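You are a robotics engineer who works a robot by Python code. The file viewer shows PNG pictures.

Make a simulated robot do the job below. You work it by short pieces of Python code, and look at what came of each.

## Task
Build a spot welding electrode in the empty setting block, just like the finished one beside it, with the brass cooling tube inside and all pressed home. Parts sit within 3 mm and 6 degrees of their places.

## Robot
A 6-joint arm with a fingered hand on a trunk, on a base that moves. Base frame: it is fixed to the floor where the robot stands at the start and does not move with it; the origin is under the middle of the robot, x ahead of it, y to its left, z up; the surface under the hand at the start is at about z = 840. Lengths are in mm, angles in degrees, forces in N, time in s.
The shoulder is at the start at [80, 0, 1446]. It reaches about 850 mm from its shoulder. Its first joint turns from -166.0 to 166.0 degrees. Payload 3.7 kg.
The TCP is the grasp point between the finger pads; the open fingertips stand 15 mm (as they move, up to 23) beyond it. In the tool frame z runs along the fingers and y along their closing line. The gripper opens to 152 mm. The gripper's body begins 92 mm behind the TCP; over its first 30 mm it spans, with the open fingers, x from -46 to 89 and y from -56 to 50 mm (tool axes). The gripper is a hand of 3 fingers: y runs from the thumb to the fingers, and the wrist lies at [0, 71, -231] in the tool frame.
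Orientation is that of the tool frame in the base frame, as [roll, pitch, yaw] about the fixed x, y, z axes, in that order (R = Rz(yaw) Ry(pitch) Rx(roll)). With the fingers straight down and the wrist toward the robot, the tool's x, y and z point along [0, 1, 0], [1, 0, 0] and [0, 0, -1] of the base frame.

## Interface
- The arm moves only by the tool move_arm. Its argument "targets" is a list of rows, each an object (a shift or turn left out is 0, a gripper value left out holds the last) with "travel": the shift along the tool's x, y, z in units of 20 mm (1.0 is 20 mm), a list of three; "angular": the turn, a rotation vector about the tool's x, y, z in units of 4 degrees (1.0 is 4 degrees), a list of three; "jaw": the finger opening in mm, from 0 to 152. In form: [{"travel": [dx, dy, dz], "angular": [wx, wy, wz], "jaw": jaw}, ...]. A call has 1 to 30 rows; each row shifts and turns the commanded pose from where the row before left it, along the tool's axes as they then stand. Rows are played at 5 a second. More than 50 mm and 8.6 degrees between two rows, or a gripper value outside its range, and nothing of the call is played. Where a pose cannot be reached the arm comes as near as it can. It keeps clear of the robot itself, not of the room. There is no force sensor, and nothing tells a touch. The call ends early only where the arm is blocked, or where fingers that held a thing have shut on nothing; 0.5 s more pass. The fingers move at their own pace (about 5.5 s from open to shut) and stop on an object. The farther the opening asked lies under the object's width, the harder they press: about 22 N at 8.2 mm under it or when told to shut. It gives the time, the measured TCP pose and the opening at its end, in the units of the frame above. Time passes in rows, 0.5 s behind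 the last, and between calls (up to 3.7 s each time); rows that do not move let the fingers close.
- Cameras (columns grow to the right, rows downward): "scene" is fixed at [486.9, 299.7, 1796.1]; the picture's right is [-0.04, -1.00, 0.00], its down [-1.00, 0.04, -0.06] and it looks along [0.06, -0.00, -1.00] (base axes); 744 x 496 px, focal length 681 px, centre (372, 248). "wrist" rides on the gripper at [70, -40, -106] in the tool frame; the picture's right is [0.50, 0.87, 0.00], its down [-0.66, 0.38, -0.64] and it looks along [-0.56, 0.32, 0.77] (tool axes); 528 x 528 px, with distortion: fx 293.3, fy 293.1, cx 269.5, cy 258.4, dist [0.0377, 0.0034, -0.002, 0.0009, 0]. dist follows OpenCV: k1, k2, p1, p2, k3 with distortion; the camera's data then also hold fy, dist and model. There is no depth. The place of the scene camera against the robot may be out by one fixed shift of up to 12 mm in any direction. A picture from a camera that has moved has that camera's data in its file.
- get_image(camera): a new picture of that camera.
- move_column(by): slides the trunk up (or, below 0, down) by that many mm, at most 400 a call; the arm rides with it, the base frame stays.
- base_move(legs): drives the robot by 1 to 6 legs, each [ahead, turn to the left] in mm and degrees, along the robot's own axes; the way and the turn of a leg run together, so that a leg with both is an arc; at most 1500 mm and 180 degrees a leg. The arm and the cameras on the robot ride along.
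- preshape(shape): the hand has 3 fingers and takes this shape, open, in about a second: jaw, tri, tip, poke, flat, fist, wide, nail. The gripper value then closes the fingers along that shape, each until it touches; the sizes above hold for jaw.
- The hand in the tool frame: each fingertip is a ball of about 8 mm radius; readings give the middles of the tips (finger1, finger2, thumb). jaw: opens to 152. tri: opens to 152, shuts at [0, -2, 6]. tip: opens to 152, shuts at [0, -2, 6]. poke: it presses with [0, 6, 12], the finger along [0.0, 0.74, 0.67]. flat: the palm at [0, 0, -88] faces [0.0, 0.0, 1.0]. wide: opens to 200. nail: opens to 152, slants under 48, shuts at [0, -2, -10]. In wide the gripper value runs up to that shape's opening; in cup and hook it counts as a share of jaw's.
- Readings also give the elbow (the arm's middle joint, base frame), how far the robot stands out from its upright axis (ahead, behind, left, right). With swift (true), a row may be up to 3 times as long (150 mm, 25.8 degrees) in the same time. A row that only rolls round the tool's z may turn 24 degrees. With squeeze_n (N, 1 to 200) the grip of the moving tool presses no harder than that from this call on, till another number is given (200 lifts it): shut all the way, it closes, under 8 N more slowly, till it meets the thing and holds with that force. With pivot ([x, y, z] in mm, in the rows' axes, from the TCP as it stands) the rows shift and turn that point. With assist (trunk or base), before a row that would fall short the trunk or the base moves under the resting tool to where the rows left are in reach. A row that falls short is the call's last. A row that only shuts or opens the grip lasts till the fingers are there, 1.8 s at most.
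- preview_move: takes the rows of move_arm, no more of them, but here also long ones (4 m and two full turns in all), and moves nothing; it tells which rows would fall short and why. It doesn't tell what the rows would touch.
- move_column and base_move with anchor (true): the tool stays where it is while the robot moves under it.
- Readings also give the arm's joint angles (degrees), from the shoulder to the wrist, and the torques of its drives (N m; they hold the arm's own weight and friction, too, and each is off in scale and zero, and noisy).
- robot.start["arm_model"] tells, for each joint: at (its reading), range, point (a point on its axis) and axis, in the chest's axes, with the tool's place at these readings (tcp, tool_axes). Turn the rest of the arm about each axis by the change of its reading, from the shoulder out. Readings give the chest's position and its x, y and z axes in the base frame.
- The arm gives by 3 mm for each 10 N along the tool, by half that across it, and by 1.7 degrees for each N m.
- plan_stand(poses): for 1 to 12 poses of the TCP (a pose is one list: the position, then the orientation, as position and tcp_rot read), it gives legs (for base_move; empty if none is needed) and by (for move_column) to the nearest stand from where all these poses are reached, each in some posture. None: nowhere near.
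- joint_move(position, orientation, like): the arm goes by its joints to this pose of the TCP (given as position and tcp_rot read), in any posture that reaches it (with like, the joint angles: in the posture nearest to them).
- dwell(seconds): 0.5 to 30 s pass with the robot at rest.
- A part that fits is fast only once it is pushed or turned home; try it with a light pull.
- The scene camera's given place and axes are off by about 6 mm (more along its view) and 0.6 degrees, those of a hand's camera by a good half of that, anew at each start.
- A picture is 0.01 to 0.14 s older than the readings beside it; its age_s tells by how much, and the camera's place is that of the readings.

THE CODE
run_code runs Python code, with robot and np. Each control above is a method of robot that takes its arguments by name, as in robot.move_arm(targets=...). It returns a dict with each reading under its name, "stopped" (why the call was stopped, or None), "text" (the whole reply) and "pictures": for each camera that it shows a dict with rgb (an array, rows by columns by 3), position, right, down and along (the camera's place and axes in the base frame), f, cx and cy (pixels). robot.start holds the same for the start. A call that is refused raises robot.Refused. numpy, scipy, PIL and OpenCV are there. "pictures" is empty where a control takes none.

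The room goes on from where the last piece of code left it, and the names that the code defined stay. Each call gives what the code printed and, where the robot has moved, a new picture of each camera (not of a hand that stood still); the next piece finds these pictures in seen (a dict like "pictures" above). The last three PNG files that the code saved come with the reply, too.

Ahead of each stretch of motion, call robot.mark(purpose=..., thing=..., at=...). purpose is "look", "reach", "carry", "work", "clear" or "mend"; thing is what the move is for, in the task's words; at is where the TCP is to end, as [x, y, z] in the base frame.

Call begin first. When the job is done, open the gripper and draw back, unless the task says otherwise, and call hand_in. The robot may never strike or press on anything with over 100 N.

Request:
begin()

```text
The code runs in /workdir/runs/start0.
t: 0.0
position: [538.3, -32.8, 922.6]
tcp_rot: [-179.9, -0.1, 90.1]
gripper_width: 152.1
shape: jaw
fingertips: [[72.9, 42.0, 6.1], [-72.9, 41.7, 6.3], [-0.1, -83.7, 6.3]]
joint angles: [3.5, 50.2, 0.0, 25.1, -2.5, -115.2, -3.8]
joint torques: [0.78, 15.91, -1.14, 5.62, -0.15, -0.88, 0.09]
elbow: [364.8, -18.2, 1253.6]
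trunk travel left (down, up): [-806.0, 34.0]
robot x, y, heading: [0.0, 0.8, 0.1]
stands out: [660.0, 268.0, 304.0, 304.0]
chest position: [0.2, 1.0, 1445.0]
chest axes: [[1.0, 0.0, 0.0], [0.0, 1.0, 0.0], [0.0, 0.0, 1.0]]
at 0 s; pictures: scene, wrist
```

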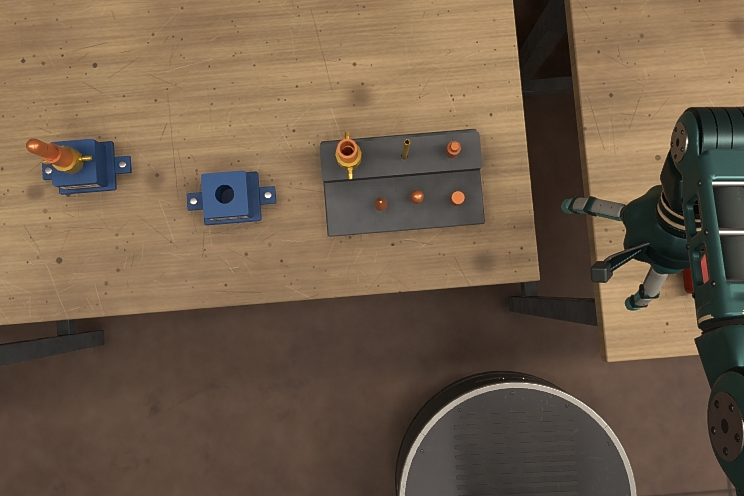

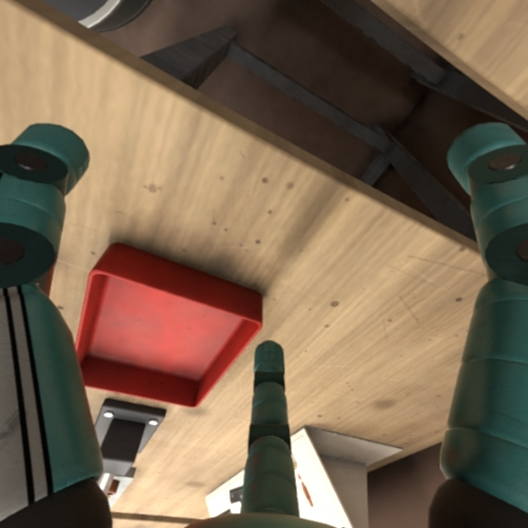

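```python
import cv2, json
from PIL import Image
s=robot.start
for k,v in s.items():
    if k not in('pictures',): print(k, v)
p=s['pictures']['scene']
print({k:v for k,v in p.items() if k!='rgb'})
print({k:v for k,v in s['pictures']['wrist'].items() if k!='rgb'})
def crop(img,x0,y0,x1,y1,sc,name):
    c=img[y0:y1,x0:x1]
    c=cv2.resize(c,None,fx=sc,fy=sc,interpolation=cv2.INTER_CUBIC)
    Image.fromarray(np.clip(c,0,255).astype(np.uint8)).save(name)
ims=[robot.get_image(camera='scene')['pictures']['scene']['rgb'].astype(np.float32) for i in range(8)]
S0=np.mean(ims,0)
crop(S0,10,120,150,220,8,'a.png')
crop(S0,310,115,495,245,7,'b.png')
crop(S0,170,150,290,240,8,'c.png')
```

```text
stopped None
text t: 0.0
position: [538.3, -32.8, 922.6]
tcp_rot: [-179.9, -0.1, 90.1]
gripper_width: 152.1
shape: jaw
fingertips: [[72.9, 42.0, 6.1], [-72.9, 41.7, 6.3], [-0.1, -83.7, 6.3]]
joint angles: [3.5, 50.2, 0.0, 25.1, -2.5, -115.2, -3.8]
joint torques: [0.78, 15.91, -1.14, 5.62, -0.15, -0.88, 0.09]
elbow: [364.8, -18.2, 1253.6]
trunk travel left (down, up): [-806.0, 34.0]
robot x, y, heading: [0.0, 0.8, 0.1]
stands out: [660.0, 268.0, 304.0, 304.0]
chest position: [0.2, 1.0, 1445.0]
chest axes: [[1.0, 0.0, 0.0], [0.0, 1.0, 0.0], [0.0, 0.0, 1.0]]
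t 0.0
position [538.3, -32.8, 922.6]
tcp_rot [-179.9, -0.1, 90.1]
gripper_width 152.1
shape jaw
fingertips [[72.9, 42.0, 6.1], [-72.9, 41.7, 6.3], [-0.1, -83.7, 6.3]]
joint angles [3.5, 50.2, 0.0, 25.1, -2.5, -115.2, -3.8]
joint torques [0.78, 15.91, -1.14, 5.62, -0.15, -0.88, 0.09]
elbow [364.8, -18.2, 1253.6]
trunk travel left (down, up) [-806.0, 34.0]
robot x, y, heading [0.0, 0.8, 0.1]
stands out [660.0, 268.0, 304.0, 304.0]
chest position [0.2, 1.0, 1445.0]
chest axes [[1.0, 0.0, 0.0], [0.0, 1.0, 0.0], [0.0, 0.0, 1.0]]
arm_model {'at': [3.53, 50.17, 0.0, 25.07, -2.51, -115.17, -3.78], 'range': [[-164.0, 164.0], [-66.0, 124.0], [0.0, 0.0], [2.0, 147.0], [-164.0, 164.0], [-115.0, 55.0], [-172.0, 172.0]], 'point': [[79.9, 0.0, 98.3], [79.9, 0.0, 0.1], [158.4, -4.8, -65.5], [364.0, -17.5, -191.6], [435.9, -22.0, -246.8], [607.6, -32.6, -292.2], [562.6, -32.6, -345.8]], 'axis': [[0.0, 0.0, -1.0], [-0.0616, -0.9981, 0.0], [0.0, 0.0, 0.0], [-0.0616, -0.9981, 0.0], [0.9652, -0.0596, -0.2547], [-0.0505, -0.9978, 0.0423], [-0.6428, 0.0001, -0.7661]], 'slides': [False, False, False, False, False, False, False], 'tcp': [536.9, -32.6, -522.7], 'tool_axes': [[0.0, 1.0, 0.0], [1.0, 0.0, 0.0], [0.0, 0.0, -1.0]]}
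{'position': array([ 486.9,  299.7, 1796.1]), 'right': array([-0.0434, -0.9991,  0.    ]), 'down': array([-0.997 ,  0.0433, -0.0645]), 'along': array([ 0.0644, -0.0028, -0.9979]), 'f': 681.4, 'cx': 372.0, 'cy': 248.0, 'age_s': 0.025}
{'position': array([ 496.9,   37.1, 1027.9]), 'right': array([8.661e-01, 4.999e-01, 5.000e-04]), 'down': array([ 0.3824, -0.663 ,  0.6436]), 'along': array([ 0.322 , -0.5572, -0.7654]), 'f': 293.3, 'cx': 269.5, 'cy': 258.4, 'fy': 293.1, 'dist': array([ 0.0377,  0.0034, -0.002 ,  0.0009,  0.    ]), 'model': 'radial', 'age_s': 0.041}
at 0 s; pictures: a.png, b.png, c.png
```

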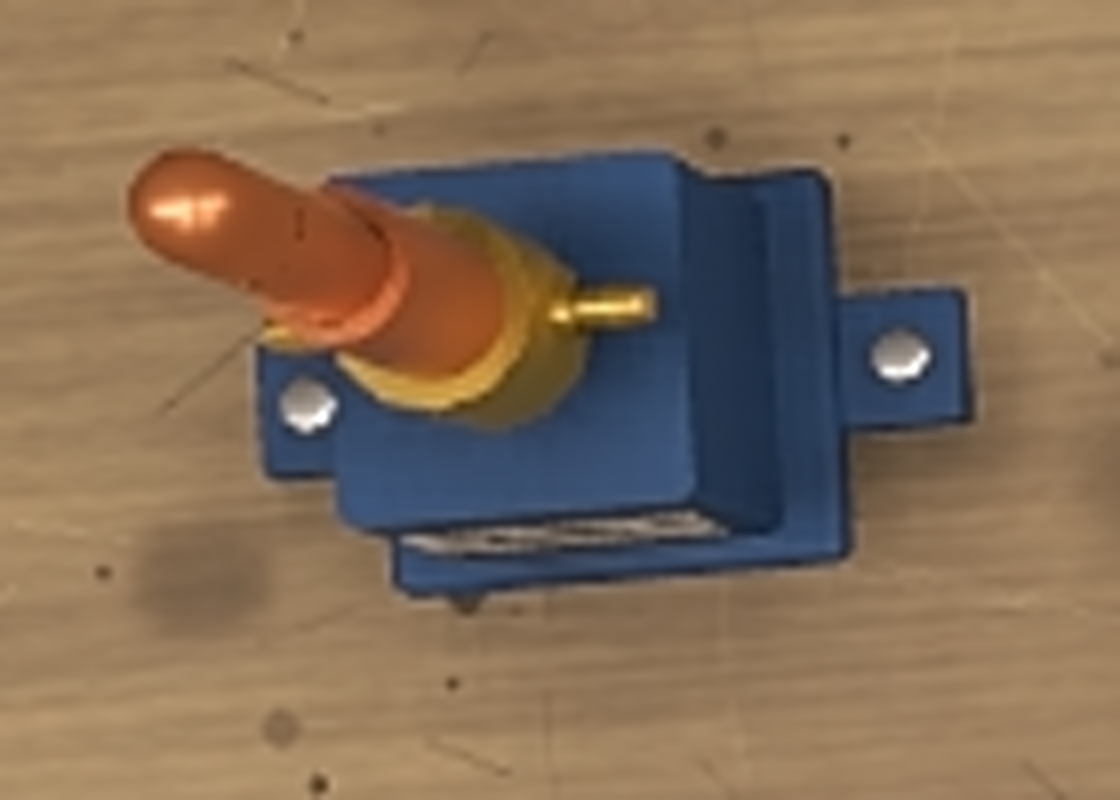

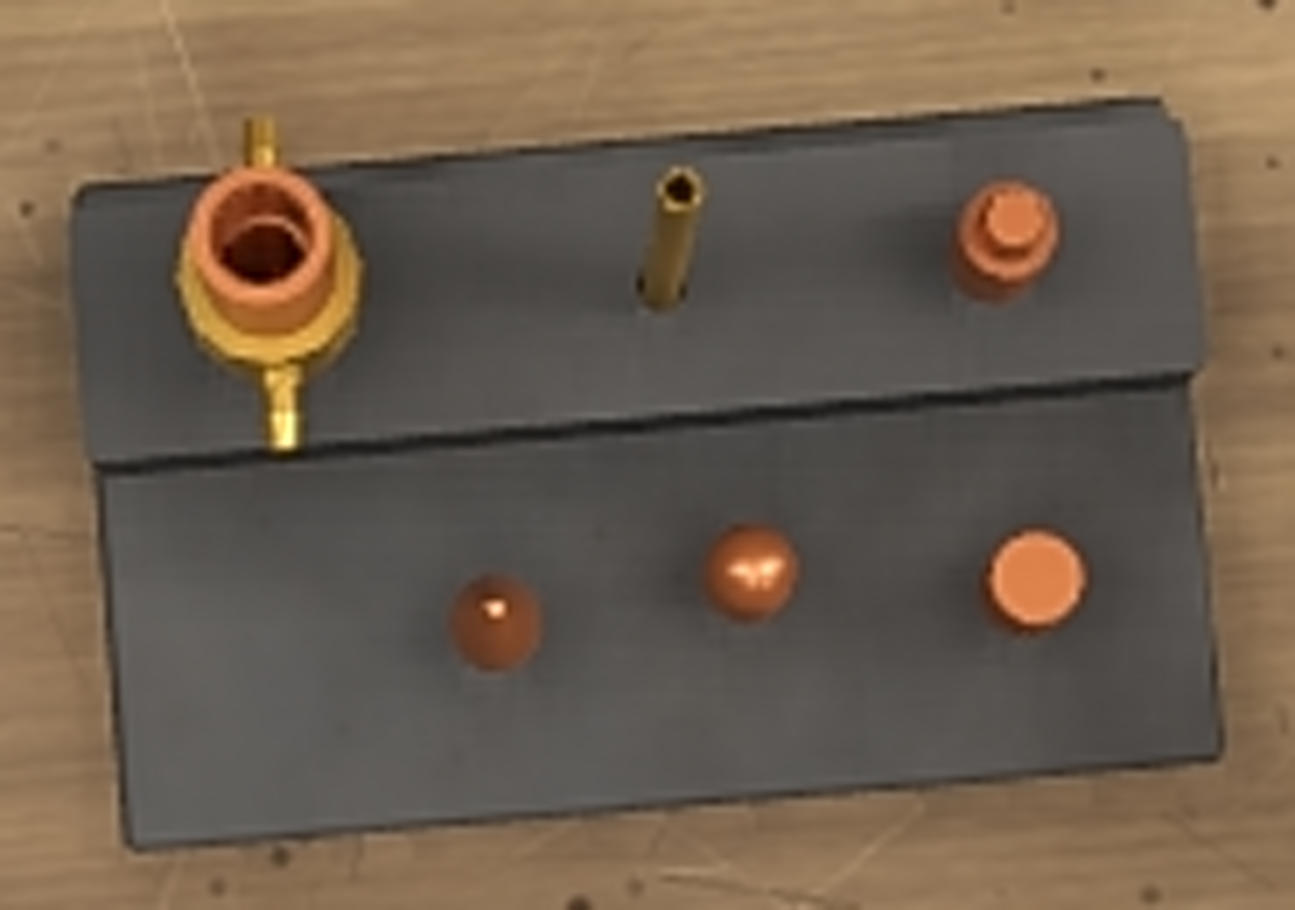

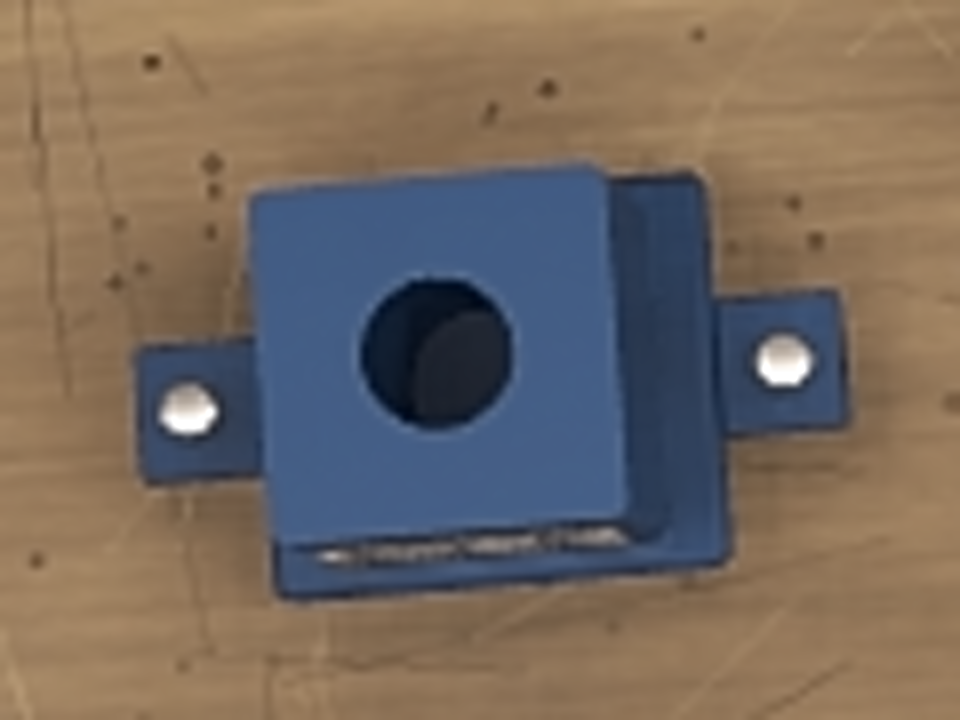

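```python
from scipy.spatial.transform import Rotation as Rot
from scipy.optimize import least_squares
np.set_printoptions(precision=2,suppress=True,linewidth=150)
def camR(c):
    M=np.array([c['right'],c['down'],c['along']],float).T
    u,_,vt=np.linalg.svd(M); return u@vt
def Kd(c):
    K=np.array([[c['f'],0,c['cx']],[0,c.get('fy',c['f']),c['cy']],[0,0,1.]])
    return K,np.array(c.get('dist',np.zeros(5)),float)
def ray(c,uv):
    K,d=Kd(c); n=cv2.undistortPoints(np.array(uv,float).reshape(-1,1,2),K,d).reshape(-1,2)
    v=np.c_[n,np.ones(len(n))]@camR(c).T
    v/=np.linalg.norm(v,axis=1)[:,None]
    return v if np.ndim(uv)>1 else v[0]
def onz(c,uv,z):
    v=ray(c,uv); p=np.array(c['position'],float)
    return p+v*((z-p[2])/v[...,2])[...,None]
def proj(c,P):
    K,d=Kd(c); Q=(np.atleast_2d(P)-c['position'])@camR(c)
    uv=cv2.projectPoints(Q.reshape(-1,1,3),np.zeros(3),np.zeros(3),K,d)[0].reshape(-1,2)
    return uv if np.ndim(P)>1 else uv[0]
SC={k:v for k,v in s['pictures']['scene'].items() if k!='rgb'}
W0=s['pictures']['wrist']
for z in (780,800,820,840,860,880):
    a=onz(SC,[[513.5,5],[539.5,278]],z); b=onz(W0,[[372,2],[526,116]],z)
    d=(a[1]-a[0]);d/=np.linalg.norm(d)
    a2=onz(SC,[[566,5],[607,358]],z); b2=onz(W0,[[45,2],[470,237]],z)
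    d2=(a2[1]-a2[0]);d2/=np.linalg.norm(d2)
    print(z,[round(np.cross(d,q-a[0])[2],1) for q in b],[round(np.cross(d2,q-a2[0])[2],1) for q in b2])
for n,uv,z in [('holder top',(310+261/7,115+235/7),970),('tube top',(310+680/7,115+188/7),960),('tube base',(310+662/7,115+290/7),880),('shank',(310+1012/7,115+215/7),920),('dome',(310+752/7,115+572/7),880),('hole',(170+437/8,150+354/8),900),('model base',(10+510/8,120+342/8),900),('tablecorner',(540,280),840),('tableedge',(0,325),840),('rtable',(607,361),840)]:
    print(n,onz(SC,np.array(uv)-0.5,z))
AM=s['arm_model']
def fk(q):
    p=np.array(AM['tcp'],float); R=np.array(AM['tool_axes'],float).T
    for i in range(6,-1,-1):
        ax=np.array(AM['axis'][i]); 
        if np.linalg.norm(ax)==0: continue
        r=Rot.from_rotvec(ax/np.linalg.norm(ax)*np.radians(q[i]-AM['at'][i])).as_matrix()
        pt=np.array(AM['point'][i]); p=pt+r@(p-pt); R=r@R
    return p,R
def RR(rpy): return Rot.from_euler('xyz',rpy,degrees=True).as_matrix()
def down(yaw): return RR([180,0,yaw])
def ik(P,R,q0,chest=(0.2,1,1445),head=0):
    H=RR([0,0,head]); P=H.T@(np.array(P)-chest); R=H.T@R
    idx=[0,1,3,4,5,6]
    lo=np.array(AM['range'])[idx,0];hi=np.array(AM['range'])[idx,1]
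    def f(x):
        q=np.zeros(7);q[idx]=x;p,r=fk(q)
        return np.r_[p-P,300*Rot.from_matrix(r@R.T).as_rotvec()]
    o=least_squares(f,np.clip(np.array(q0)[idx],lo+.01,hi-.01),bounds=(lo,hi))
    q=np.zeros(7);q[idx]=o.x
    return q,np.linalg.norm(o.fun)
for name,P in [('holder',(655,325,960)),('holder up',(655,325,1060)),('block',(610,495,980)),('block up',(610,495,1100)),('cap',(612,232,880))]:
    q=AM['at']
    for yaw in (90,120,150,180,210,240,270,300):
        q,e=ik(P,down(yaw),q); print(name,yaw,q,round(e,1))
```

```text
780 [np.float64(-17.7), np.float64(-20.1)] [np.float64(-9.3), np.float64(-6.8)]
800 [np.float64(-10.4), np.float64(-12.6)] [np.float64(-7.9), np.float64(-5.6)]
820 [np.float64(-3.0), np.float64(-5.0)] [np.float64(-6.5), np.float64(-4.4)]
840 [np.float64(4.3), np.float64(2.5)] [np.float64(-5.0), np.float64(-3.2)]
860 [np.float64(11.7), np.float64(10.1)] [np.float64(-3.6), np.float64(-2.0)]
880 [np.float64(19.1), np.float64(17.6)] [np.float64(-2.2), np.float64(-0.8)]
holder top [664.27 322.95 970.  ]
tube top [671.62 248.6  960.  ]
tube base [669.42 248.14 880.  ]
shank [672.71 184.74 920.  ]
dome [613.59 233.31 880.  ]
hole [625.19 489.76 900.  ]
model base [676.03 688.79 900.  ]
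tablecorner [494.22  64.34 840.  ]
tableedge [464.27 821.16 840.  ]
rtable [377.77 -22.11 840.  ]
holder 90 [-26.79  63.76   0.    13.51  17.35 -98.84  25.85] 124.9
holder 120 [ -29.46   64.05    0.     13.52   -0.37 -102.41   -0.54] 130.8
holder 150 [-32.13  63.74   0.    13.51 -18.   -98.56 -26.87] 124.4
holder 180 [-34.17  62.95   0.    13.51 -32.   -88.33 -50.95] 107.2
holder 210 [-35.11  61.91   0.    13.51 -40.65 -73.68 -73.14] 83.0
holder 240 [-34.61  60.93   0.    13.51 -42.4  -56.44 -96.54] 57.4
holder 270 [ -32.55   60.26    0.     13.51  -31.97  -39.3  -128.55] 37.4
holder 300 [ -30.93   61.7     0.      9.29   -7.41  -28.05 -172.  ] 34.7
holder up 90 [ -26.68   71.84    0.     13.51   18.28 -108.74   28.7 ] 102.7
holder up 120 [ -29.47   72.07    0.     13.51   -0.39 -112.63   -0.6 ] 108.9
holder up 150 [ -32.24   71.82    0.     13.51  -18.94 -108.44  -29.81] 102.2
holder up 180 [-34.37  71.18   0.    13.51 -32.65 -97.57 -55.88] 83.9
holder up 210 [-35.35  70.42   0.    13.51 -39.74 -82.56 -79.43] 58.1
holder up 240 [ -34.84   69.8     0.     13.51  -39.03  -65.64 -104.02] 30.9
holder up 270 [ -32.7    69.47    0.     13.51  -26.8   -49.91 -135.93] 9.7
holder up 300 [ -31.18   74.16    0.      2.     -7.21  -35.68 -172.  ] 21.1
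block 90 [-39.7   66.06   0.    13.51  24.56 -92.56  37.37] 161.9
block 120 [-41.92  66.58   0.    13.51   7.98 -99.4   11.67] 173.2
block 150 [-44.4   66.55   0.    13.51 -10.39 -98.89 -15.24] 172.3
block 180 [-46.54  65.96   0.    13.51 -26.47 -91.18 -40.63] 159.6
block 210 [-47.82  65.02   0.    13.51 -37.65 -78.15 -63.55] 137.9
block 240 [-47.89  64.03   0.    13.51 -42.69 -61.91 -85.9 ] 112.4
block 270 [ -46.63   63.23    0.     13.51  -38.7   -44.56 -112.67] 89.6
block 300 [ -44.23   62.81    0.     13.51  -16.66  -31.06 -154.93] 76.3
block up 90 [ -39.5    75.43    0.     13.51   25.64 -102.94   41.66] 139.7
block up 120 [ -41.85   75.85    0.     13.52    8.53 -110.43   13.15] 151.9
block up 150 [ -44.49   75.82    0.     13.51  -11.09 -109.86  -17.15] 151.0
block up 180 [ -46.75   75.34    0.     13.51  -27.51 -101.45  -45.2 ] 137.3
block up 210 [-48.1   74.62   0.    13.51 -37.53 -87.76 -69.84] 114.0
block up 240 [-48.18  73.94   0.    13.51 -40.22 -71.41 -93.53] 86.7
block up 270 [ -46.86   73.48    0.     13.51  -33.53  -54.94 -121.18] 62.2
block up 300 [ -44.31   73.29    0.     13.51  -12.92  -43.27 -159.73] 48.0
cap 90 [-21.11  55.64   0.    13.51  13.54 -96.03  19.11] 95.1
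cap 120 [-24.15  55.83   0.    13.51  -3.83 -97.97  -5.37] 98.3
cap 150 [-27.06  55.35   0.    13.51 -20.53 -93.14 -29.37] 90.2
cap 180 [-29.21  54.34   0.    13.51 -34.   -82.53 -51.43] 72.5
cap 210 [-30.1   53.06   0.    13.51 -42.93 -67.61 -72.22] 48.8
cap 240 [-29.29  51.82   0.    13.51 -45.43 -49.67 -95.02] 24.6
cap 270 [ -26.58   50.99    0.     13.51  -33.29  -31.37 -129.81] 6.8
cap 300 [ -26.12   55.21    0.      2.    -10.88  -16.32 -172.  ] 31.9
at 0 s; pictures: none, as the robot has not moved
```

```python
crop(255*(S0/255)**0.6,380,0,744,496,2.5,'a.png')
for z in (0,300,600,800):
    print(z,onz(SC,[[510,297],[510,310],[596,325],[523,283]],z).round(0).tolist())
ch=(167,135,1445)
for name,P,yaws in [('pre',(542,326,1060),(135,)),('holder',(664,323,950),(135,150)),('holder up',(664,323,1060),(135,150)),('block',(625,490,960),(45,225,240)),('block up',(625,490,1130),(45,225,240)),('tube',(670,248,940),(180,200,225)),('shank',(672,185,900),(180,200,225)),('cap',(612,232,865),(180,200,225))]:
    for yaw in yaws:
        q,e=ik(P,down(yaw),[20,20,0,80,0,-70,-(yaw-110)*.8],ch,45); q2,e2=ik(P,down(yaw),[20,80,0,80,0,-70,-(yaw-110)*.8],ch,45); print(name,yaw,q,round(e,1),q2,round(e2,1))
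def rows_to(P0,R0,P1,R1,jaw=None,step=30,astep=7,n=None,jaw0=None,ease=True):
    P0=np.array(P0,float);P1=np.array(P1,float)
    rv=Rot.from_matrix(R0.T@R1).as_rotvec()
    if n is None: n=max(1,int(np.ceil(max(np.linalg.norm(P1-P0)/step,np.degrees(np.linalg.norm(rv))/astep)-1e-6)))
    poses=[(P0+(P1-P0)*t,R0@Rot.from_rotvec(rv*t).as_matrix()) for t in np.linspace(0,1,n+1)]
    return poses_rows(poses,jaw)
def poses_rows(poses,jaw=None):
    rows=[]
    for i,((a,A),(b,B)) in enumerate(zip(poses[:-1],poses[1:])):
        r={'travel':[float(x) for x in A.T@(b-a)/20],'angular':[float(x) for x in np.degrees(Rot.from_matrix(A.T@B).as_rotvec())/4]}
        if jaw is not None: r['jaw']=float(jaw if np.isscalar(jaw) else jaw[i])
        rows.append(r)
    return rows
rows=rows_to(s['position'],RR(s['tcp_rot']),(390,-125,1040),down(90))
print(robot.preview_move(targets=rows)['text'])
q=AM['at']
for t in np.linspace(0,1,6):
    q,e=ik(np.array(s['position'])*(1-t)+t*np.array((390,-125,1040)),down(90),q);print(q,e)
```

```text
0 [[458.0, -62.0, 0.0], [424.0, -60.0, 0.0], [375.0, -283.0, 0.0], [493.0, -98.0, 0.0]]
300 [[463.0, -2.0, 300.0], [435.0, -0.0, 300.0], [394.0, -186.0, 300.0], [492.0, -32.0, 300.0]]
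600 [[468.0, 59.0, 600.0], [445.0, 60.0, 600.0], [413.0, -89.0, 600.0], [491.0, 35.0, 600.0]]
800 [[471.0, 99.0, 800.0], [452.0, 100.0, 800.0], [425.0, -24.0, 800.0], [490.0, 79.0, 800.0]]
pre 135 [  24.56    7.93    0.     97.63  -20.21 -115.    -37.6 ] 207.2 [  19.52   65.65    0.      2.    -13.36 -115.    -21.59] 136.5
holder 135 [  24.72   52.32    0.     24.95  -17.23 -115.    -26.8 ] 14.3 [  24.72   52.32    0.     24.95  -17.23 -115.    -26.8 ] 14.3
holder 150 [  23.08   46.99    0.     35.94  -25.99 -115.    -42.69] 15.3 [  23.08   46.99    0.     35.94  -25.99 -115.    -42.69] 15.3
holder up 135 [  24.89   72.19    0.      2.    -17.15 -115.    -26.8 ] 46.6 [  24.89   72.19    0.      2.    -17.15 -115.    -26.8 ] 46.6
holder up 150 [  22.94   72.37    0.      2.    -24.9  -112.51  -39.77] 53.0 [  22.94   72.37    0.      2.    -24.9  -112.51  -39.77] 53.0
block 45 [  16.17   41.46    0.     51.41   39.22 -102.54   79.31] 0.0 [  16.17   41.46    0.     51.41   39.22 -102.54   79.31] 0.0
block 225 [  0.24  36.44   0.    61.01 -40.23 -95.56 -95.  ] 0.0 [  0.24  36.44   0.    61.01 -40.23 -95.56 -95.  ] 0.0
block 240 [   0.53   32.52    0.     68.23  -38.29  -88.51 -108.77] 0.0 [   0.53   32.52    0.     68.23  -38.29  -88.51 -108.77] 0.0
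block up 45 [  15.23   53.26    0.     59.43   45.04 -115.     96.73] 46.9 [  15.23   53.26    0.     59.43   45.04 -115.     96.72] 46.9
block up 225 [   0.44   45.19    0.     80.33  -45.96 -115.   -115.52] 13.4 [   0.44   45.19    0.     80.33  -45.96 -115.   -115.52] 13.4
block up 240 [   0.53   42.29    0.     88.48  -41.82 -111.72 -128.26] 0.0 [   0.53   42.29    0.     88.48  -41.82 -111.72 -128.26] 0.0
tube 180 [  29.09   29.85    0.     68.67  -40.21 -106.73  -83.26] 0.0 [  29.09   29.85    0.     68.67  -40.21 -106.73  -83.26] 0.0
tube 200 [  28.76   25.11    0.     76.8   -40.23  -96.72 -100.55] 0.0 [  28.76   25.11    0.     76.8   -40.23  -96.72 -100.55] 0.0
tube 225 [  29.95   19.84    0.     85.33  -34.08  -83.73 -122.74] 0.0 [  29.95   19.84    0.     85.33  -34.08  -83.73 -122.74] 0.0
shank 180 [ 36.84  27.9    0.    63.36 -39.8  -96.21 -84.56] 0.0 [ 36.84  27.9    0.    63.36 -39.8  -96.21 -84.56] 0.0
shank 200 [  36.95   22.85    0.     71.82  -39.09  -85.98 -102.19] 0.0 [  36.95   22.85    0.     71.82  -39.09  -85.98 -102.19] 0.0
shank 225 [  38.76   17.65    0.     80.01  -31.67  -72.75 -125.98] 0.0 [  38.76   17.65    0.     80.01  -31.67  -72.75 -125.98] 0.0
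cap 180 [ 29.02  18.72   0.    70.73 -38.84 -99.78 -77.29] 0.0 [ 29.02  18.72   0.    70.73 -38.84 -99.78 -77.29] 0.0
cap 200 [ 28.63  14.09   0.    77.68 -39.92 -89.03 -93.92] 0.0 [ 28.63  14.09   0.    77.68 -39.92 -89.03 -93.92] 0.0
cap 225 [  30.02    8.82    0.     84.99  -35.32  -74.35 -116.21] 0.0 [  30.02    8.82    0.     84.99  -35.32  -74.35 -116.21] 0.0
would fall short: row 1, 2, 3, 4, 5, 6, 7, 8 (row 1: joint 5 at its end (1 is at the shoulder); short by 26.0 mm and 0.0 degrees; no clear posture reaches the last pose from here; with assist the robot looks for a place from which the rows are in reach)
fingertips at the last pose, as now bent (base frame): [[430.0, -51.0, 1034.0], [430.0, -197.0, 1035.0], [304.0, -124.0, 1034.0]]
[   3.65   51.13    0.     23.04   -2.57 -114.1    -3.86] 8.321774236095294e-13
[   5.97   54.43    0.     17.45   -4.21 -115.     -6.28] 29.442885059414
[   8.54   62.19    0.      2.     -5.76 -110.32   -8.29] 54.56679116815446
[  11.42   63.21    0.      2.     -7.83 -114.18  -11.49] 80.8818158398703
[  14.94   63.46    0.      2.    -10.24 -115.    -15.52] 107.31636283258996
[  19.11   63.68    0.      2.    -13.02 -115.    -20.48] 134.72336202521987
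at 0 s; pictures: scene, wrist, a.png
```

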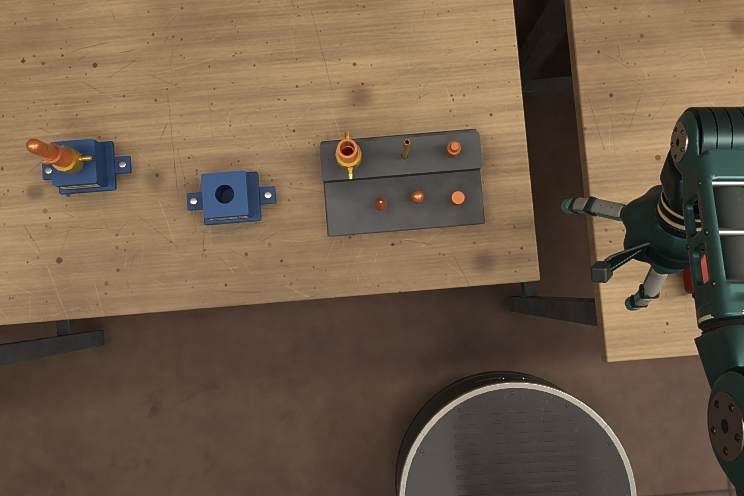

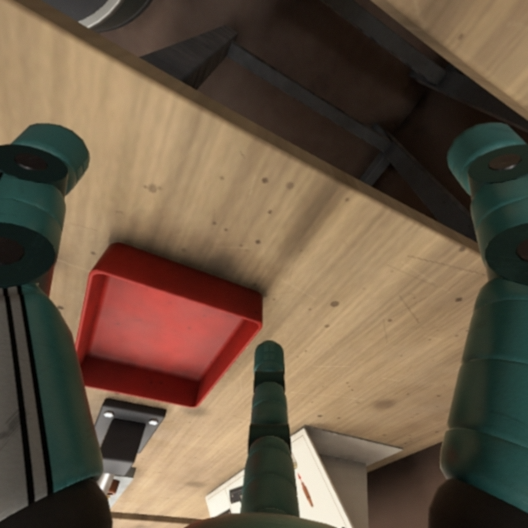

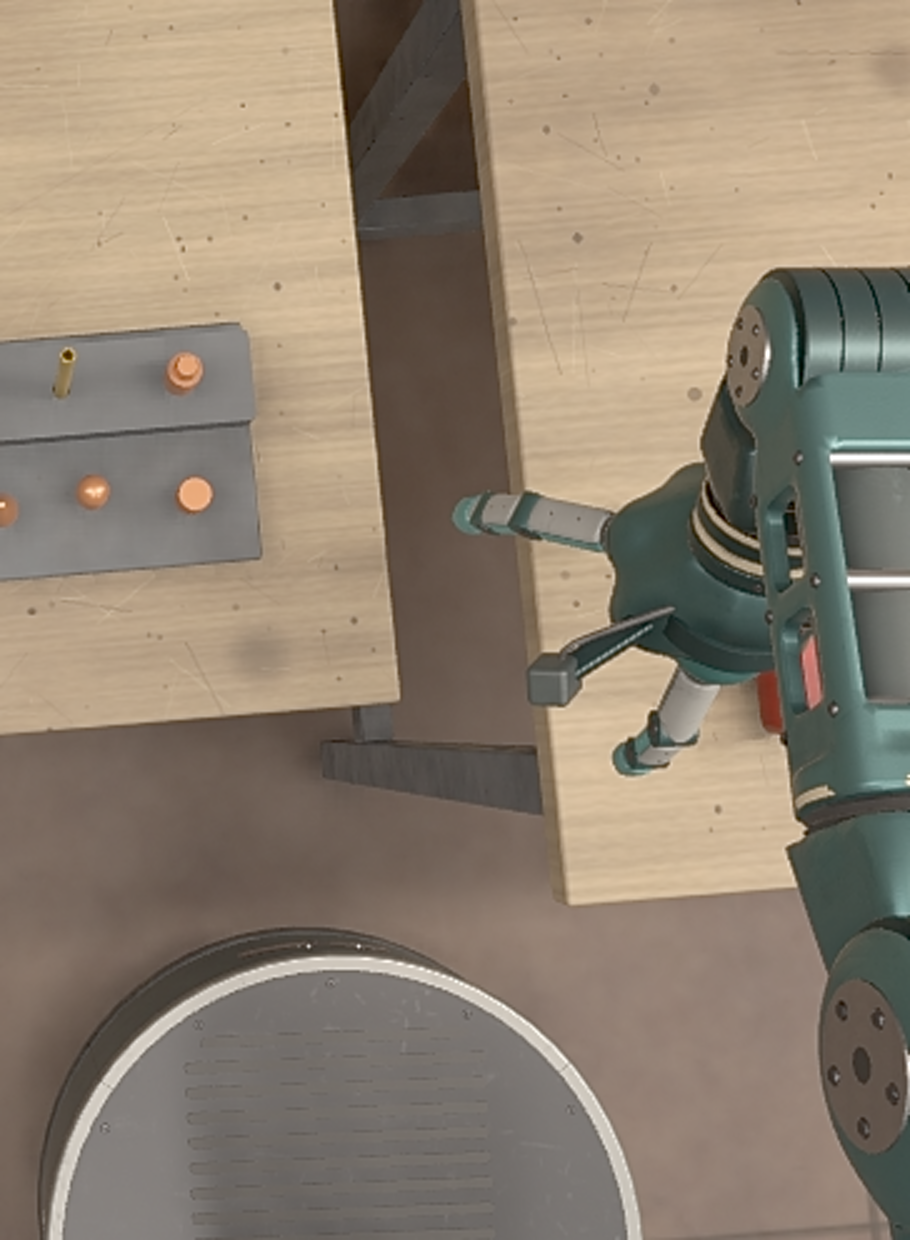

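```python
def basepose(legs,x=0,y=0.8,h=0.1):
    for a,t in legs:
        for i in range(100):
            h+=t/200; x+=a/100*np.cos(np.radians(h)); y+=a/100*np.sin(np.radians(h)); h+=t/200
    return x,y,h
legs=[[40,55],[210,0]]
x,y,h=basepose(legs);print(x,y,h,np.hypot(424-x,-25-y))
ch=(x,y,1445)
for name,P,yaws in [('holder',(664,323,950),(180,190,200)),('holder up',(664,323,1050),(180,190,200)),('block',(625,490,950),(240,270,280,290)),('block up',(625,490,1050),(240,270,280,290)),('block up2',(625,490,1120),(240,255,270)),('tube',(670,248,940),(210,225,240)),('tubeup',(670,248,1080),(210,225,240)),('shank',(672,185,900),(210,225,240)),('cap',(612,232,865),(210,225,240)),('capup',(612,232,1000),(210,225,240))]:
    for yaw in yaws:
        q,e=ik(P,down(yaw),[20,20,0,80,0,-70,-(yaw-110)*.8],ch,h); print(name,yaw,q,round(e,1))
P1=np.array((520,-170,1030.));q=AM['at']
for t in np.linspace(0,1,11):
    u=t**2
    q,e=ik(np.array(s['position'])*(1-u)+u*P1,down(90+75*t),q);print(q,round(e,1))
print(RR([0,0,h])@P1+[x,y,0])
```

```text
154.25348515815844 190.8604339723689 55.09999999999982 345.4835874886957
holder 180 [  38.61   33.99    0.     63.39  -39.94 -106.23  -82.04] 0.0
holder 190 [  38.31   31.44    0.     68.01  -40.66 -101.59  -90.96] 0.0
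holder 200 [ 38.26  28.98   0.    72.35 -40.26 -96.66 -99.73] 0.0
holder up 180 [  39.32   37.91    0.     74.59  -44.16 -115.    -94.48] 25.6
holder up 190 [  38.39   35.16    0.     82.95  -44.93 -115.   -104.46] 3.2
holder up 200 [  38.26   33.16    0.     87.21  -43.4  -110.91 -112.77] 0.0
block 240 [  18.61   27.62    0.     74.71  -36.28  -85.02 -115.96] 0.0
block 270 [  21.69   22.51    0.     83.26  -21.85  -72.06 -146.16] 0.0
block 280 [  23.18   21.51    0.     84.88  -14.89  -69.16 -157.47] 0.0
block 290 [  24.81   20.91    0.     85.83   -7.16  -67.37 -169.32] 0.0
block up 240 [  18.61   32.03    0.     89.34  -36.82 -100.36 -127.27] 0.0
block up 270 [  21.69   27.74    0.     97.24  -20.74  -89.98 -153.19] 0.0
block up 280 [  23.18   26.89    0.     98.77  -13.91  -87.84 -162.34] 0.0
block up 290 [  24.81   26.38    0.     99.68   -6.62  -86.55 -171.69] 0.0
block up2 240 [  18.61   37.91    0.     95.19  -38.76 -109.65 -134.71] 0.0
block up2 255 [  19.86   35.8     0.     99.63  -30.76 -104.91 -146.08] 0.0
block up2 270 [  21.69   34.19    0.    102.99  -21.17 -101.38 -157.57] 0.0
tube 210 [  48.16   24.74    0.     77.41  -36.42  -85.14 -115.49] 0.0
tube 225 [  49.43   21.87    0.     82.1   -30.58  -77.87 -129.86] 0.0
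tube 240 [  51.32   19.69    0.     85.57  -22.12  -71.72 -145.61] 0.0
tubeup 210 [  48.16   32.17    0.     96.4   -38.05 -106.31 -131.46] 0.0
tubeup 225 [  49.43   29.93    0.    100.71  -30.43 -100.94 -143.3 ] 0.0
tubeup 240 [  51.32   28.2     0.    103.97  -21.11  -96.81 -155.49] 0.0
shank 210 [  56.42   24.5     0.     69.12  -34.96  -73.44 -117.2 ] 0.0
shank 225 [  57.99   21.7     0.     73.69  -28.1   -66.25 -133.17] 0.0
shank 240 [  60.1    19.77    0.     76.75  -18.19  -60.54 -151.18] 0.0
cap 210 [  49.5    13.86    0.     78.    -37.1   -76.09 -110.34] 0.0
cap 225 [  51.04   11.04    0.     81.97  -31.67  -67.66 -125.36] 0.0
cap 240 [  53.3     8.92    0.     84.85  -22.95  -60.36 -142.78] 0.0
capup 210 [  49.5    17.23    0.    102.92  -36.35  -98.93 -127.16] 0.0
capup 225 [  51.04   14.84    0.    106.56  -29.08  -92.29 -139.83] 0.0
capup 240 [  53.3    13.02    0.    109.28  -19.84  -87.   -153.52] 0.0
[   3.65   51.13    0.     23.04   -2.57 -114.1    -3.86] 0.0
[   2.81   50.1     0.     25.5    -7.29 -115.    -11.03] 0.3
[   2.29   49.64    0.     26.9   -12.17 -115.    -18.61] 2.7
[   2.11   48.9     0.     29.21  -17.18 -115.    -26.76] 6.4
[   2.32   47.64    0.     32.91  -22.3  -115.    -35.7 ] 10.9
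[   2.98   45.54    0.     38.76  -27.48 -115.    -45.73] 15.2
[   4.11   42.24    0.     47.61  -32.63 -115.    -57.17] 17.4
[   5.62   38.3     0.     58.67  -37.36 -115.    -69.68] 14.9
[   7.34   35.32    0.     69.    -41.1  -115.    -82.2 ] 6.7
[   9.59   33.95    0.     76.51  -43.19 -113.73  -94.05] 0.0
[  12.62   33.6     0.     81.76  -43.34 -110.62 -105.29] 0.0
[ 591.2   520.07 1030.  ]
at 0 s; pictures: none, as the robot has not moved
```

```python
P0=np.array(s['position']);R0=RR(s['tcp_rot'])
N=17;q=AM['at'];poses=[(P0,R0)]
for t in np.linspace(0,1,N+1)[1:]:
    P=P0+np.array([30*t**2,180*t**1.3,110*t**2]);R=down(90+120*t);poses.append((P,R))
    q,e=ik(P,R,q);print(P,q,round(e,1))
rows=poses_rows(poses)
print(robot.preview_move(targets=rows)['text'])
for lg in ([[20,27]],[[40,55]],[[40,55],[100,0]],legs):
    x,y,h=basepose(lg);q,e=ik(P,R,q,(x,y,1445),h);print(q,e)
```

```text
[538.4  -28.27 922.98] [   2.23   50.08    0.     25.42   -6.57 -114.99   -9.93] 0.0
[538.72 -21.66 924.12] [   0.58   49.58    0.     26.61  -10.37 -115.    -15.79] 1.1
[539.23 -13.92 926.03] [  -1.16   48.92    0.     28.27  -14.05 -115.    -21.63] 2.4
[539.96  -5.36 928.69] [  -2.96   48.08    0.     30.47  -17.63 -115.    -27.53] 3.8
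[540.9    3.87 932.12] [  -4.8    47.03    0.     33.26  -21.11 -115.    -33.56] 5.1
[542.04  13.68 936.3 ] [  -6.64   45.75    0.     36.71  -24.47 -115.    -39.77] 6.1
[543.39  24.   941.25] [  -8.49   44.23    0.     40.85  -27.72 -115.    -46.19] 6.3
[544.94  34.76 946.96] [ -10.34   42.54    0.     45.61  -30.81 -115.    -52.83] 5.5
[546.71  45.94 953.43] [ -12.2    40.81    0.     50.76  -33.67 -115.    -59.6 ] 3.2
[548.68  57.5  960.66] [ -14.06   39.35    0.     55.64  -36.22 -114.83  -66.3 ] 0.0
[550.86  69.41 968.66] [ -15.81   38.74    0.     58.55  -38.16 -113.46  -72.43] 0.0
[553.25  81.65 977.41] [ -17.49   38.29    0.     61.3   -39.71 -111.91  -78.48] 0.0
[555.84  94.2  986.93] [ -19.1    38.01    0.     63.9   -40.84 -110.22  -84.47] 0.0
[558.65 107.05 997.2 ] [ -20.62   37.92    0.     66.32  -41.55 -108.42  -90.39] 0.0
[ 561.66  120.17 1008.24] [ -22.06   38.02    0.     68.55  -41.82 -106.55  -96.26] 0.0
[ 564.87  133.56 1020.04] [ -23.39   38.33    0.     70.56  -41.64 -104.65 -102.08] 0.0
[ 568.3  147.2 1032.6] [ -24.62   38.85    0.     72.33  -41.01 -102.76 -107.88] 0.0
would fall short: row 3, 7 (row 3: joint 5 at its end (1 is at the shoulder); short by 5.0 mm and 4.0 degrees; another posture of the arm reaches the last pose; with assist the robot looks for a place from which the rows are in reach)
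fingertips at the last pose, as now bent (base frame): [[483.0, 148.0, 1026.0], [610.0, 220.0, 1027.0], [609.0, 75.0, 1027.0]]
[   6.46   34.31    0.     81.02  -40.72 -103.49 -113.5 ] 2.5646674664078107e-13
[  39.75   33.79    0.     81.99  -39.28 -100.77 -117.54] 1.7237563694773403e-13
[  49.     22.5     0.    102.17  -37.07 -102.81 -129.56] 3.1521109904595355e-13
[  63.28   13.49    0.    116.63  -30.98 -100.95 -142.26] 2.060510590800192e-13
at 0 s; pictures: scene, wrist
```

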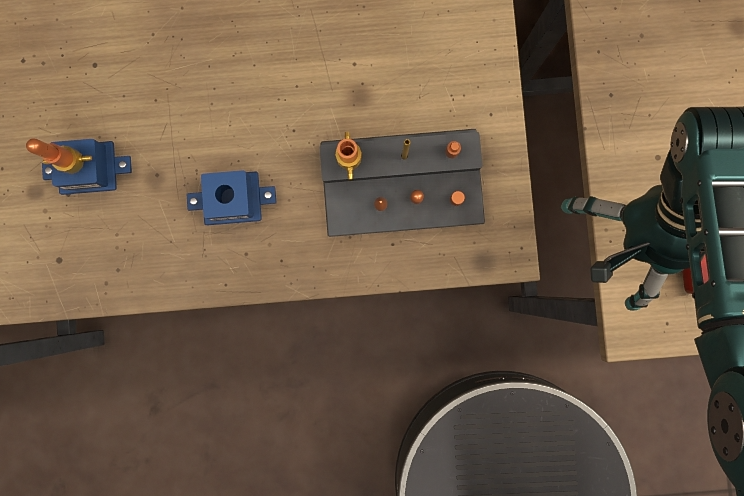

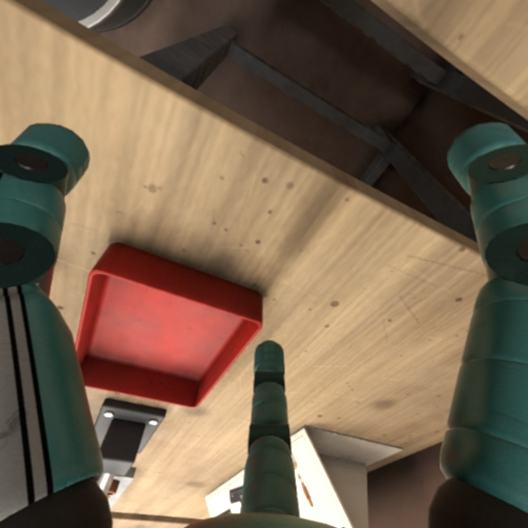

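```python
N=17;q=AM['at'];poses=[(P0,R0)];emax=0
for t in np.linspace(0,1,N+1)[1:]:
    P=P0+np.array([30*t,170*t**1.3,110*t**2.3]);R=down(90+115*t);poses.append((P,R))
    q,e=ik(P,R,q);emax=max(e,emax)
rows=poses_rows(poses)
pv=robot.preview_move(targets=rows)['text'];print(emax,pv)
V={}
def snap(name,n=6,cam='wrist'):
    rs=[robot.get_image(camera=cam) for i in range(n)]
    c=dict(rs[-1]['pictures'][cam]); c['rgb']=np.mean([r['pictures'][cam]['rgb'].astype(np.float32) for r in rs],0)
    c['read']={k:v for k,v in rs[-1].items() if k!='pictures'}; c['last']={k:v for k,v in LAST.items() if k!='pictures'}
    V[name]=c; return c
LAST=s
snap('w0');print(V['w0']['read'])
if 'fall short' not in pv:
    robot.mark(purpose='reach',thing='electrode holder',at=[float(v) for v in P])
    LAST=robot.move_arm(targets=rows);print(LAST['text']);CP,CR=P,R
    snap('w1');print(CP)
```

```text
4.363920702655882e-12 every row is in reach
fingertips at the last pose, as now bent (base frame): [[483.0, 145.0, 1026.0], [616.0, 206.0, 1026.0], [602.0, 61.0, 1027.0]]
{'stopped': None, 'text': 'taken', 'taken': ''}
t: 3.9
position: [569.2, 136.8, 1033.4]
tcp_rot: [-179.5, -0.2, -155.2]
gripper_width: 152.1
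shape: jaw
fingertips: [[72.9, 42.0, 6.1], [-72.9, 41.7, 6.3], [-0.1, -83.7, 6.3]]
joint angles: [-23.8, 39.6, 0.0, 70.7, -42.1, -104.7, -104.5]
joint torques: [0.64, 15.34, -1.24, 6.26, -0.84, 0.25, 0.13]
elbow: [300.9, 97.4, 1203.4]
joints allow a turn about the tool's z of: [20.0, -70.0]
trunk travel left (down, up): [-806.0, 34.0]
robot x, y, heading: [0.0, 0.8, 0.1]
stands out: [630.0, 268.0, 304.0, 304.0]
chest position: [-0.0, 1.3, 1445.0]
chest axes: [[1.0, 0.0, 0.0001], [0.0, 1.0, -0.0002], [-0.0001, 0.0002, 1.0]]
[ 568.3  137.2 1032.6]
at 4 s; pictures: scene, wrist
```

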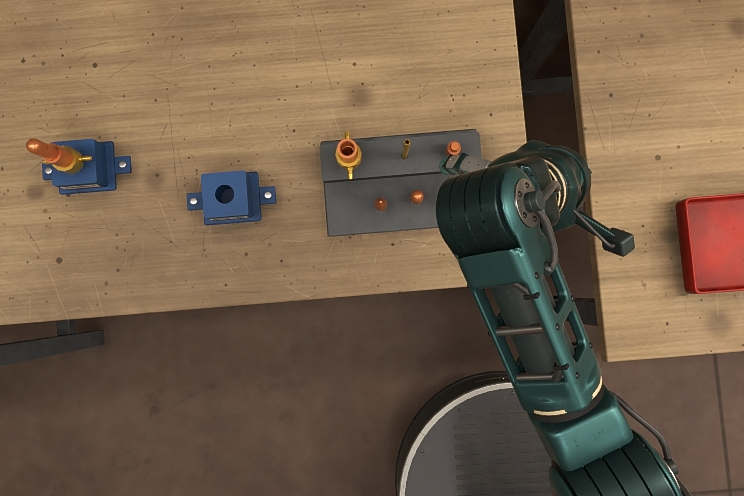

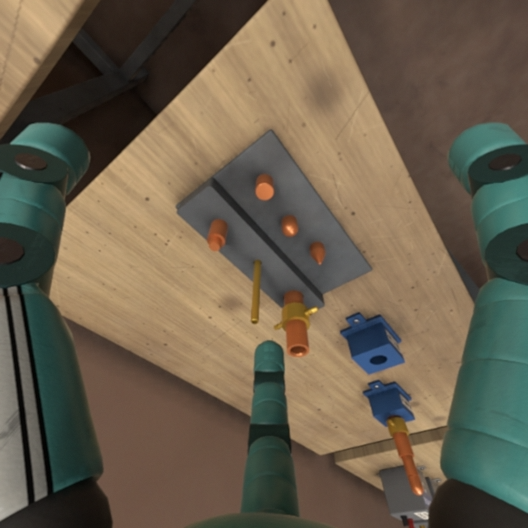

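```python
def zoom(c,x0,y0,x1,y1,sc,name=None,flip=False,grid=10,gam=1.0,draw=None):
    img=c['rgb'] if isinstance(c,dict) else c
    a=cv2.resize(img[y0:y1,x0:x1].astype(np.float32),None,fx=sc,fy=sc,interpolation=cv2.INTER_CUBIC)
    a=np.ascontiguousarray((255*(np.clip(a,0,255)/255)**gam).astype(np.uint8))
    if draw:
        for pts,col in draw:
            for u,v in np.atleast_2d(pts):
                cv2.circle(a,(int(round((u-x0+.5)*sc-.5)),int(round((v-y0+.5)*sc-.5))),1,col,-1)
    if flip: a=np.ascontiguousarray(a[::-1,::-1])
    elif grid:
        for u in range((x0//grid+1)*grid,x1,grid):
            X=int((u-x0+.5)*sc);cv2.line(a,(X,0),(X,8),(255,255,255),1);cv2.putText(a,str(u),(X-12,20),0,0.4,(255,255,255),1)
        for v in range((y0//grid+1)*grid,y1,grid):
            Y=int((v-y0+.5)*sc);cv2.line(a,(0,Y),(8,Y),(255,255,255),1);cv2.putText(a,str(v),(10,Y+4),0,0.4,(255,255,255),1)
    if name: Image.fromarray(a).save(name)
    return a
zoom(V['w1'],195,165,345,365,6,'a.png')
zoom(V['w1'],330,300,450,510,6,'b.png',flip=True)
def tri(obs):
    A=np.zeros((3,3));b=np.zeros(3);L=[]
    for c,uv in obs:
        d=ray(c,uv);M=np.eye(3)-np.outer(d,d);A+=M;b+=M@c['position'];L.append((M,np.array(c['position'])))
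    X=np.linalg.solve(A,b);return X,[round(float(np.linalg.norm(M@(X-p))),2) for M,p in L]
SC['rgb']=S0
w=V['w1']
for n,a,b in [('holder',(346.8,148.1),(299,351)),('tube',(406.6,141.4),(254.5,321)),('tubebase',(404.1,156),(258,262)),('shank',(454.1,145.2),(215,246.5)),('flat',(457.6,197.2),(265,191.5)),('hole',(224.1,193.8),(378,360)),('corner',(539.5,279.5),(313,-35)),('modeltop',(32,144),(419,492))]:
    print(n,tri([(SC,a),(w,b)]))
```

```text
holder (array([665.34, 324.5 , 951.84]), [2.94, 2.94])
tube (array([670.3 , 249.56, 956.25]), [2.33, 2.33])
tubebase (array([669.3 , 248.52, 868.52]), [2.49, 2.49])
shank (array([674.15, 183.95, 903.1 ]), [2.53, 2.53])
flat (array([608.61, 177.82, 868.7 ]), [2.89, 2.89])
hole (array([623.55, 491.65, 892.98]), [2.66, 2.66])
corner (array([491.97,  70.39, 869.15]), [2.3, 2.3])
modeltop (array([ 673.79,  691.91, 1004.81]), [3.89, 3.89])
at 4 s; pictures: a.png, b.png
```

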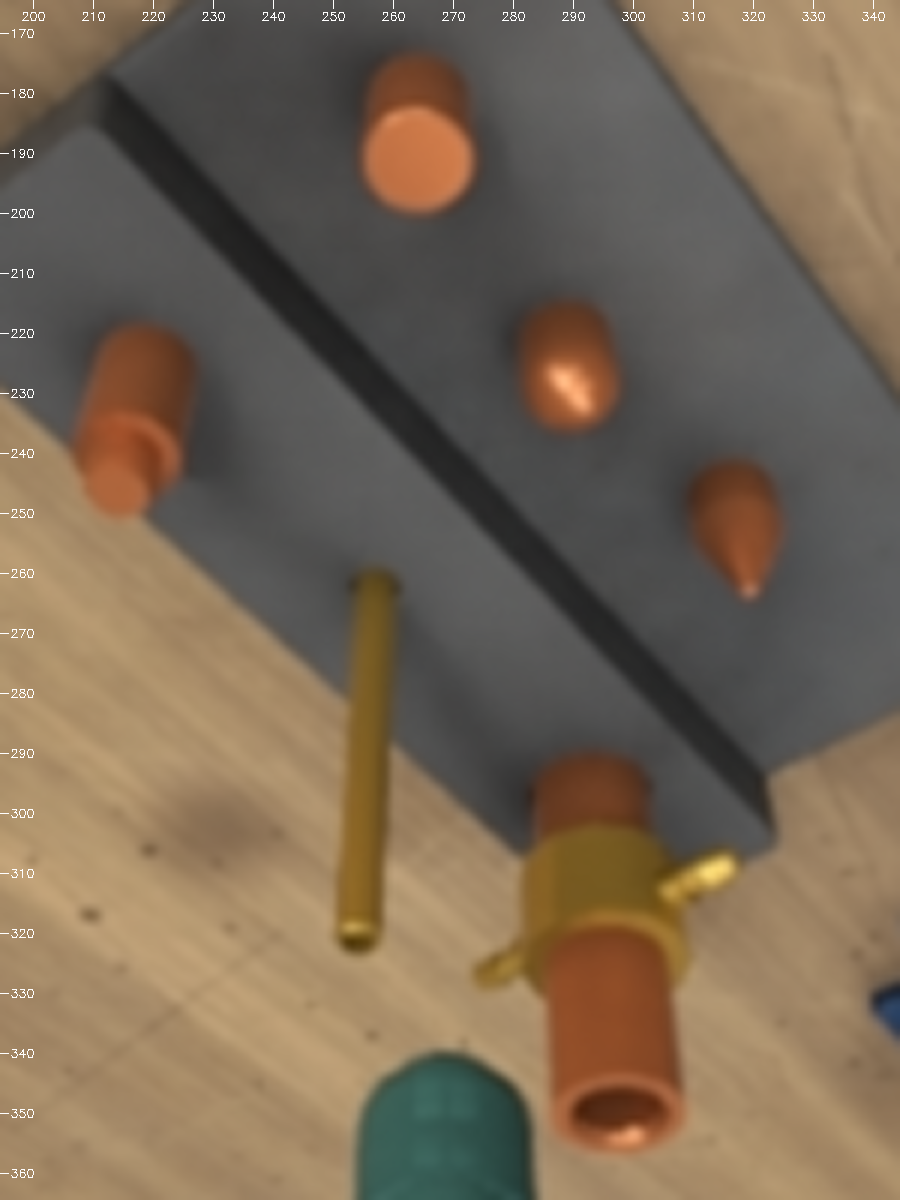

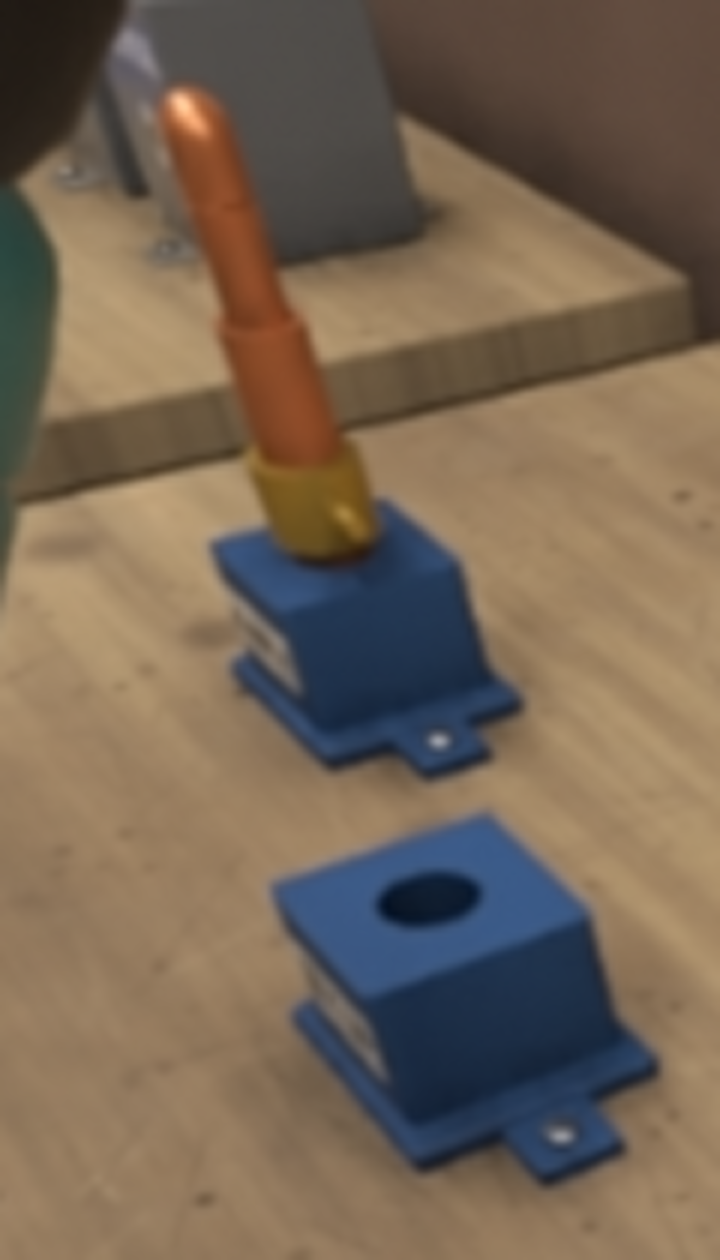

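```python
robot.mark(purpose='reach',thing='electrode holder',at=[float(v) for v in CP])
LAST=robot.base_move(legs=[[40,55],[200,0]],anchor=True);print(LAST['text'])
snap('w2');snap('s2',cam='scene')
```

```text
t: 16.8
position: [567.7, 139.0, 1032.9]
tcp_rot: [179.9, 0.1, -154.6]
gripper_width: 152.1
shape: jaw
fingertips: [[72.9, 42.0, 6.1], [-72.9, 41.7, 6.3], [-0.1, -83.7, 6.3]]
joint angles: [65.4, 16.7, 0.0, 111.6, -33.2, -101.4, -137.9]
joint torques: [0.64, 10.11, -1.17, 6.5, -0.74, 0.57, 0.04]
elbow: [311.9, 231.9, 1127.5]
trunk travel left (down, up): [-806.0, 34.0]
robot x, y, heading: [137.4, 183.4, 57.5]
stands out: [285.0, 268.0, 304.0, 471.0]
chest position: [139.5, 183.4, 1445.7]
chest axes: [[0.5371, 0.8435, 0.0003], [-0.8435, 0.5371, 0.0001], [-0.0001, -0.0003, 1.0]]
at 17 s; pictures: scene, wrist
```

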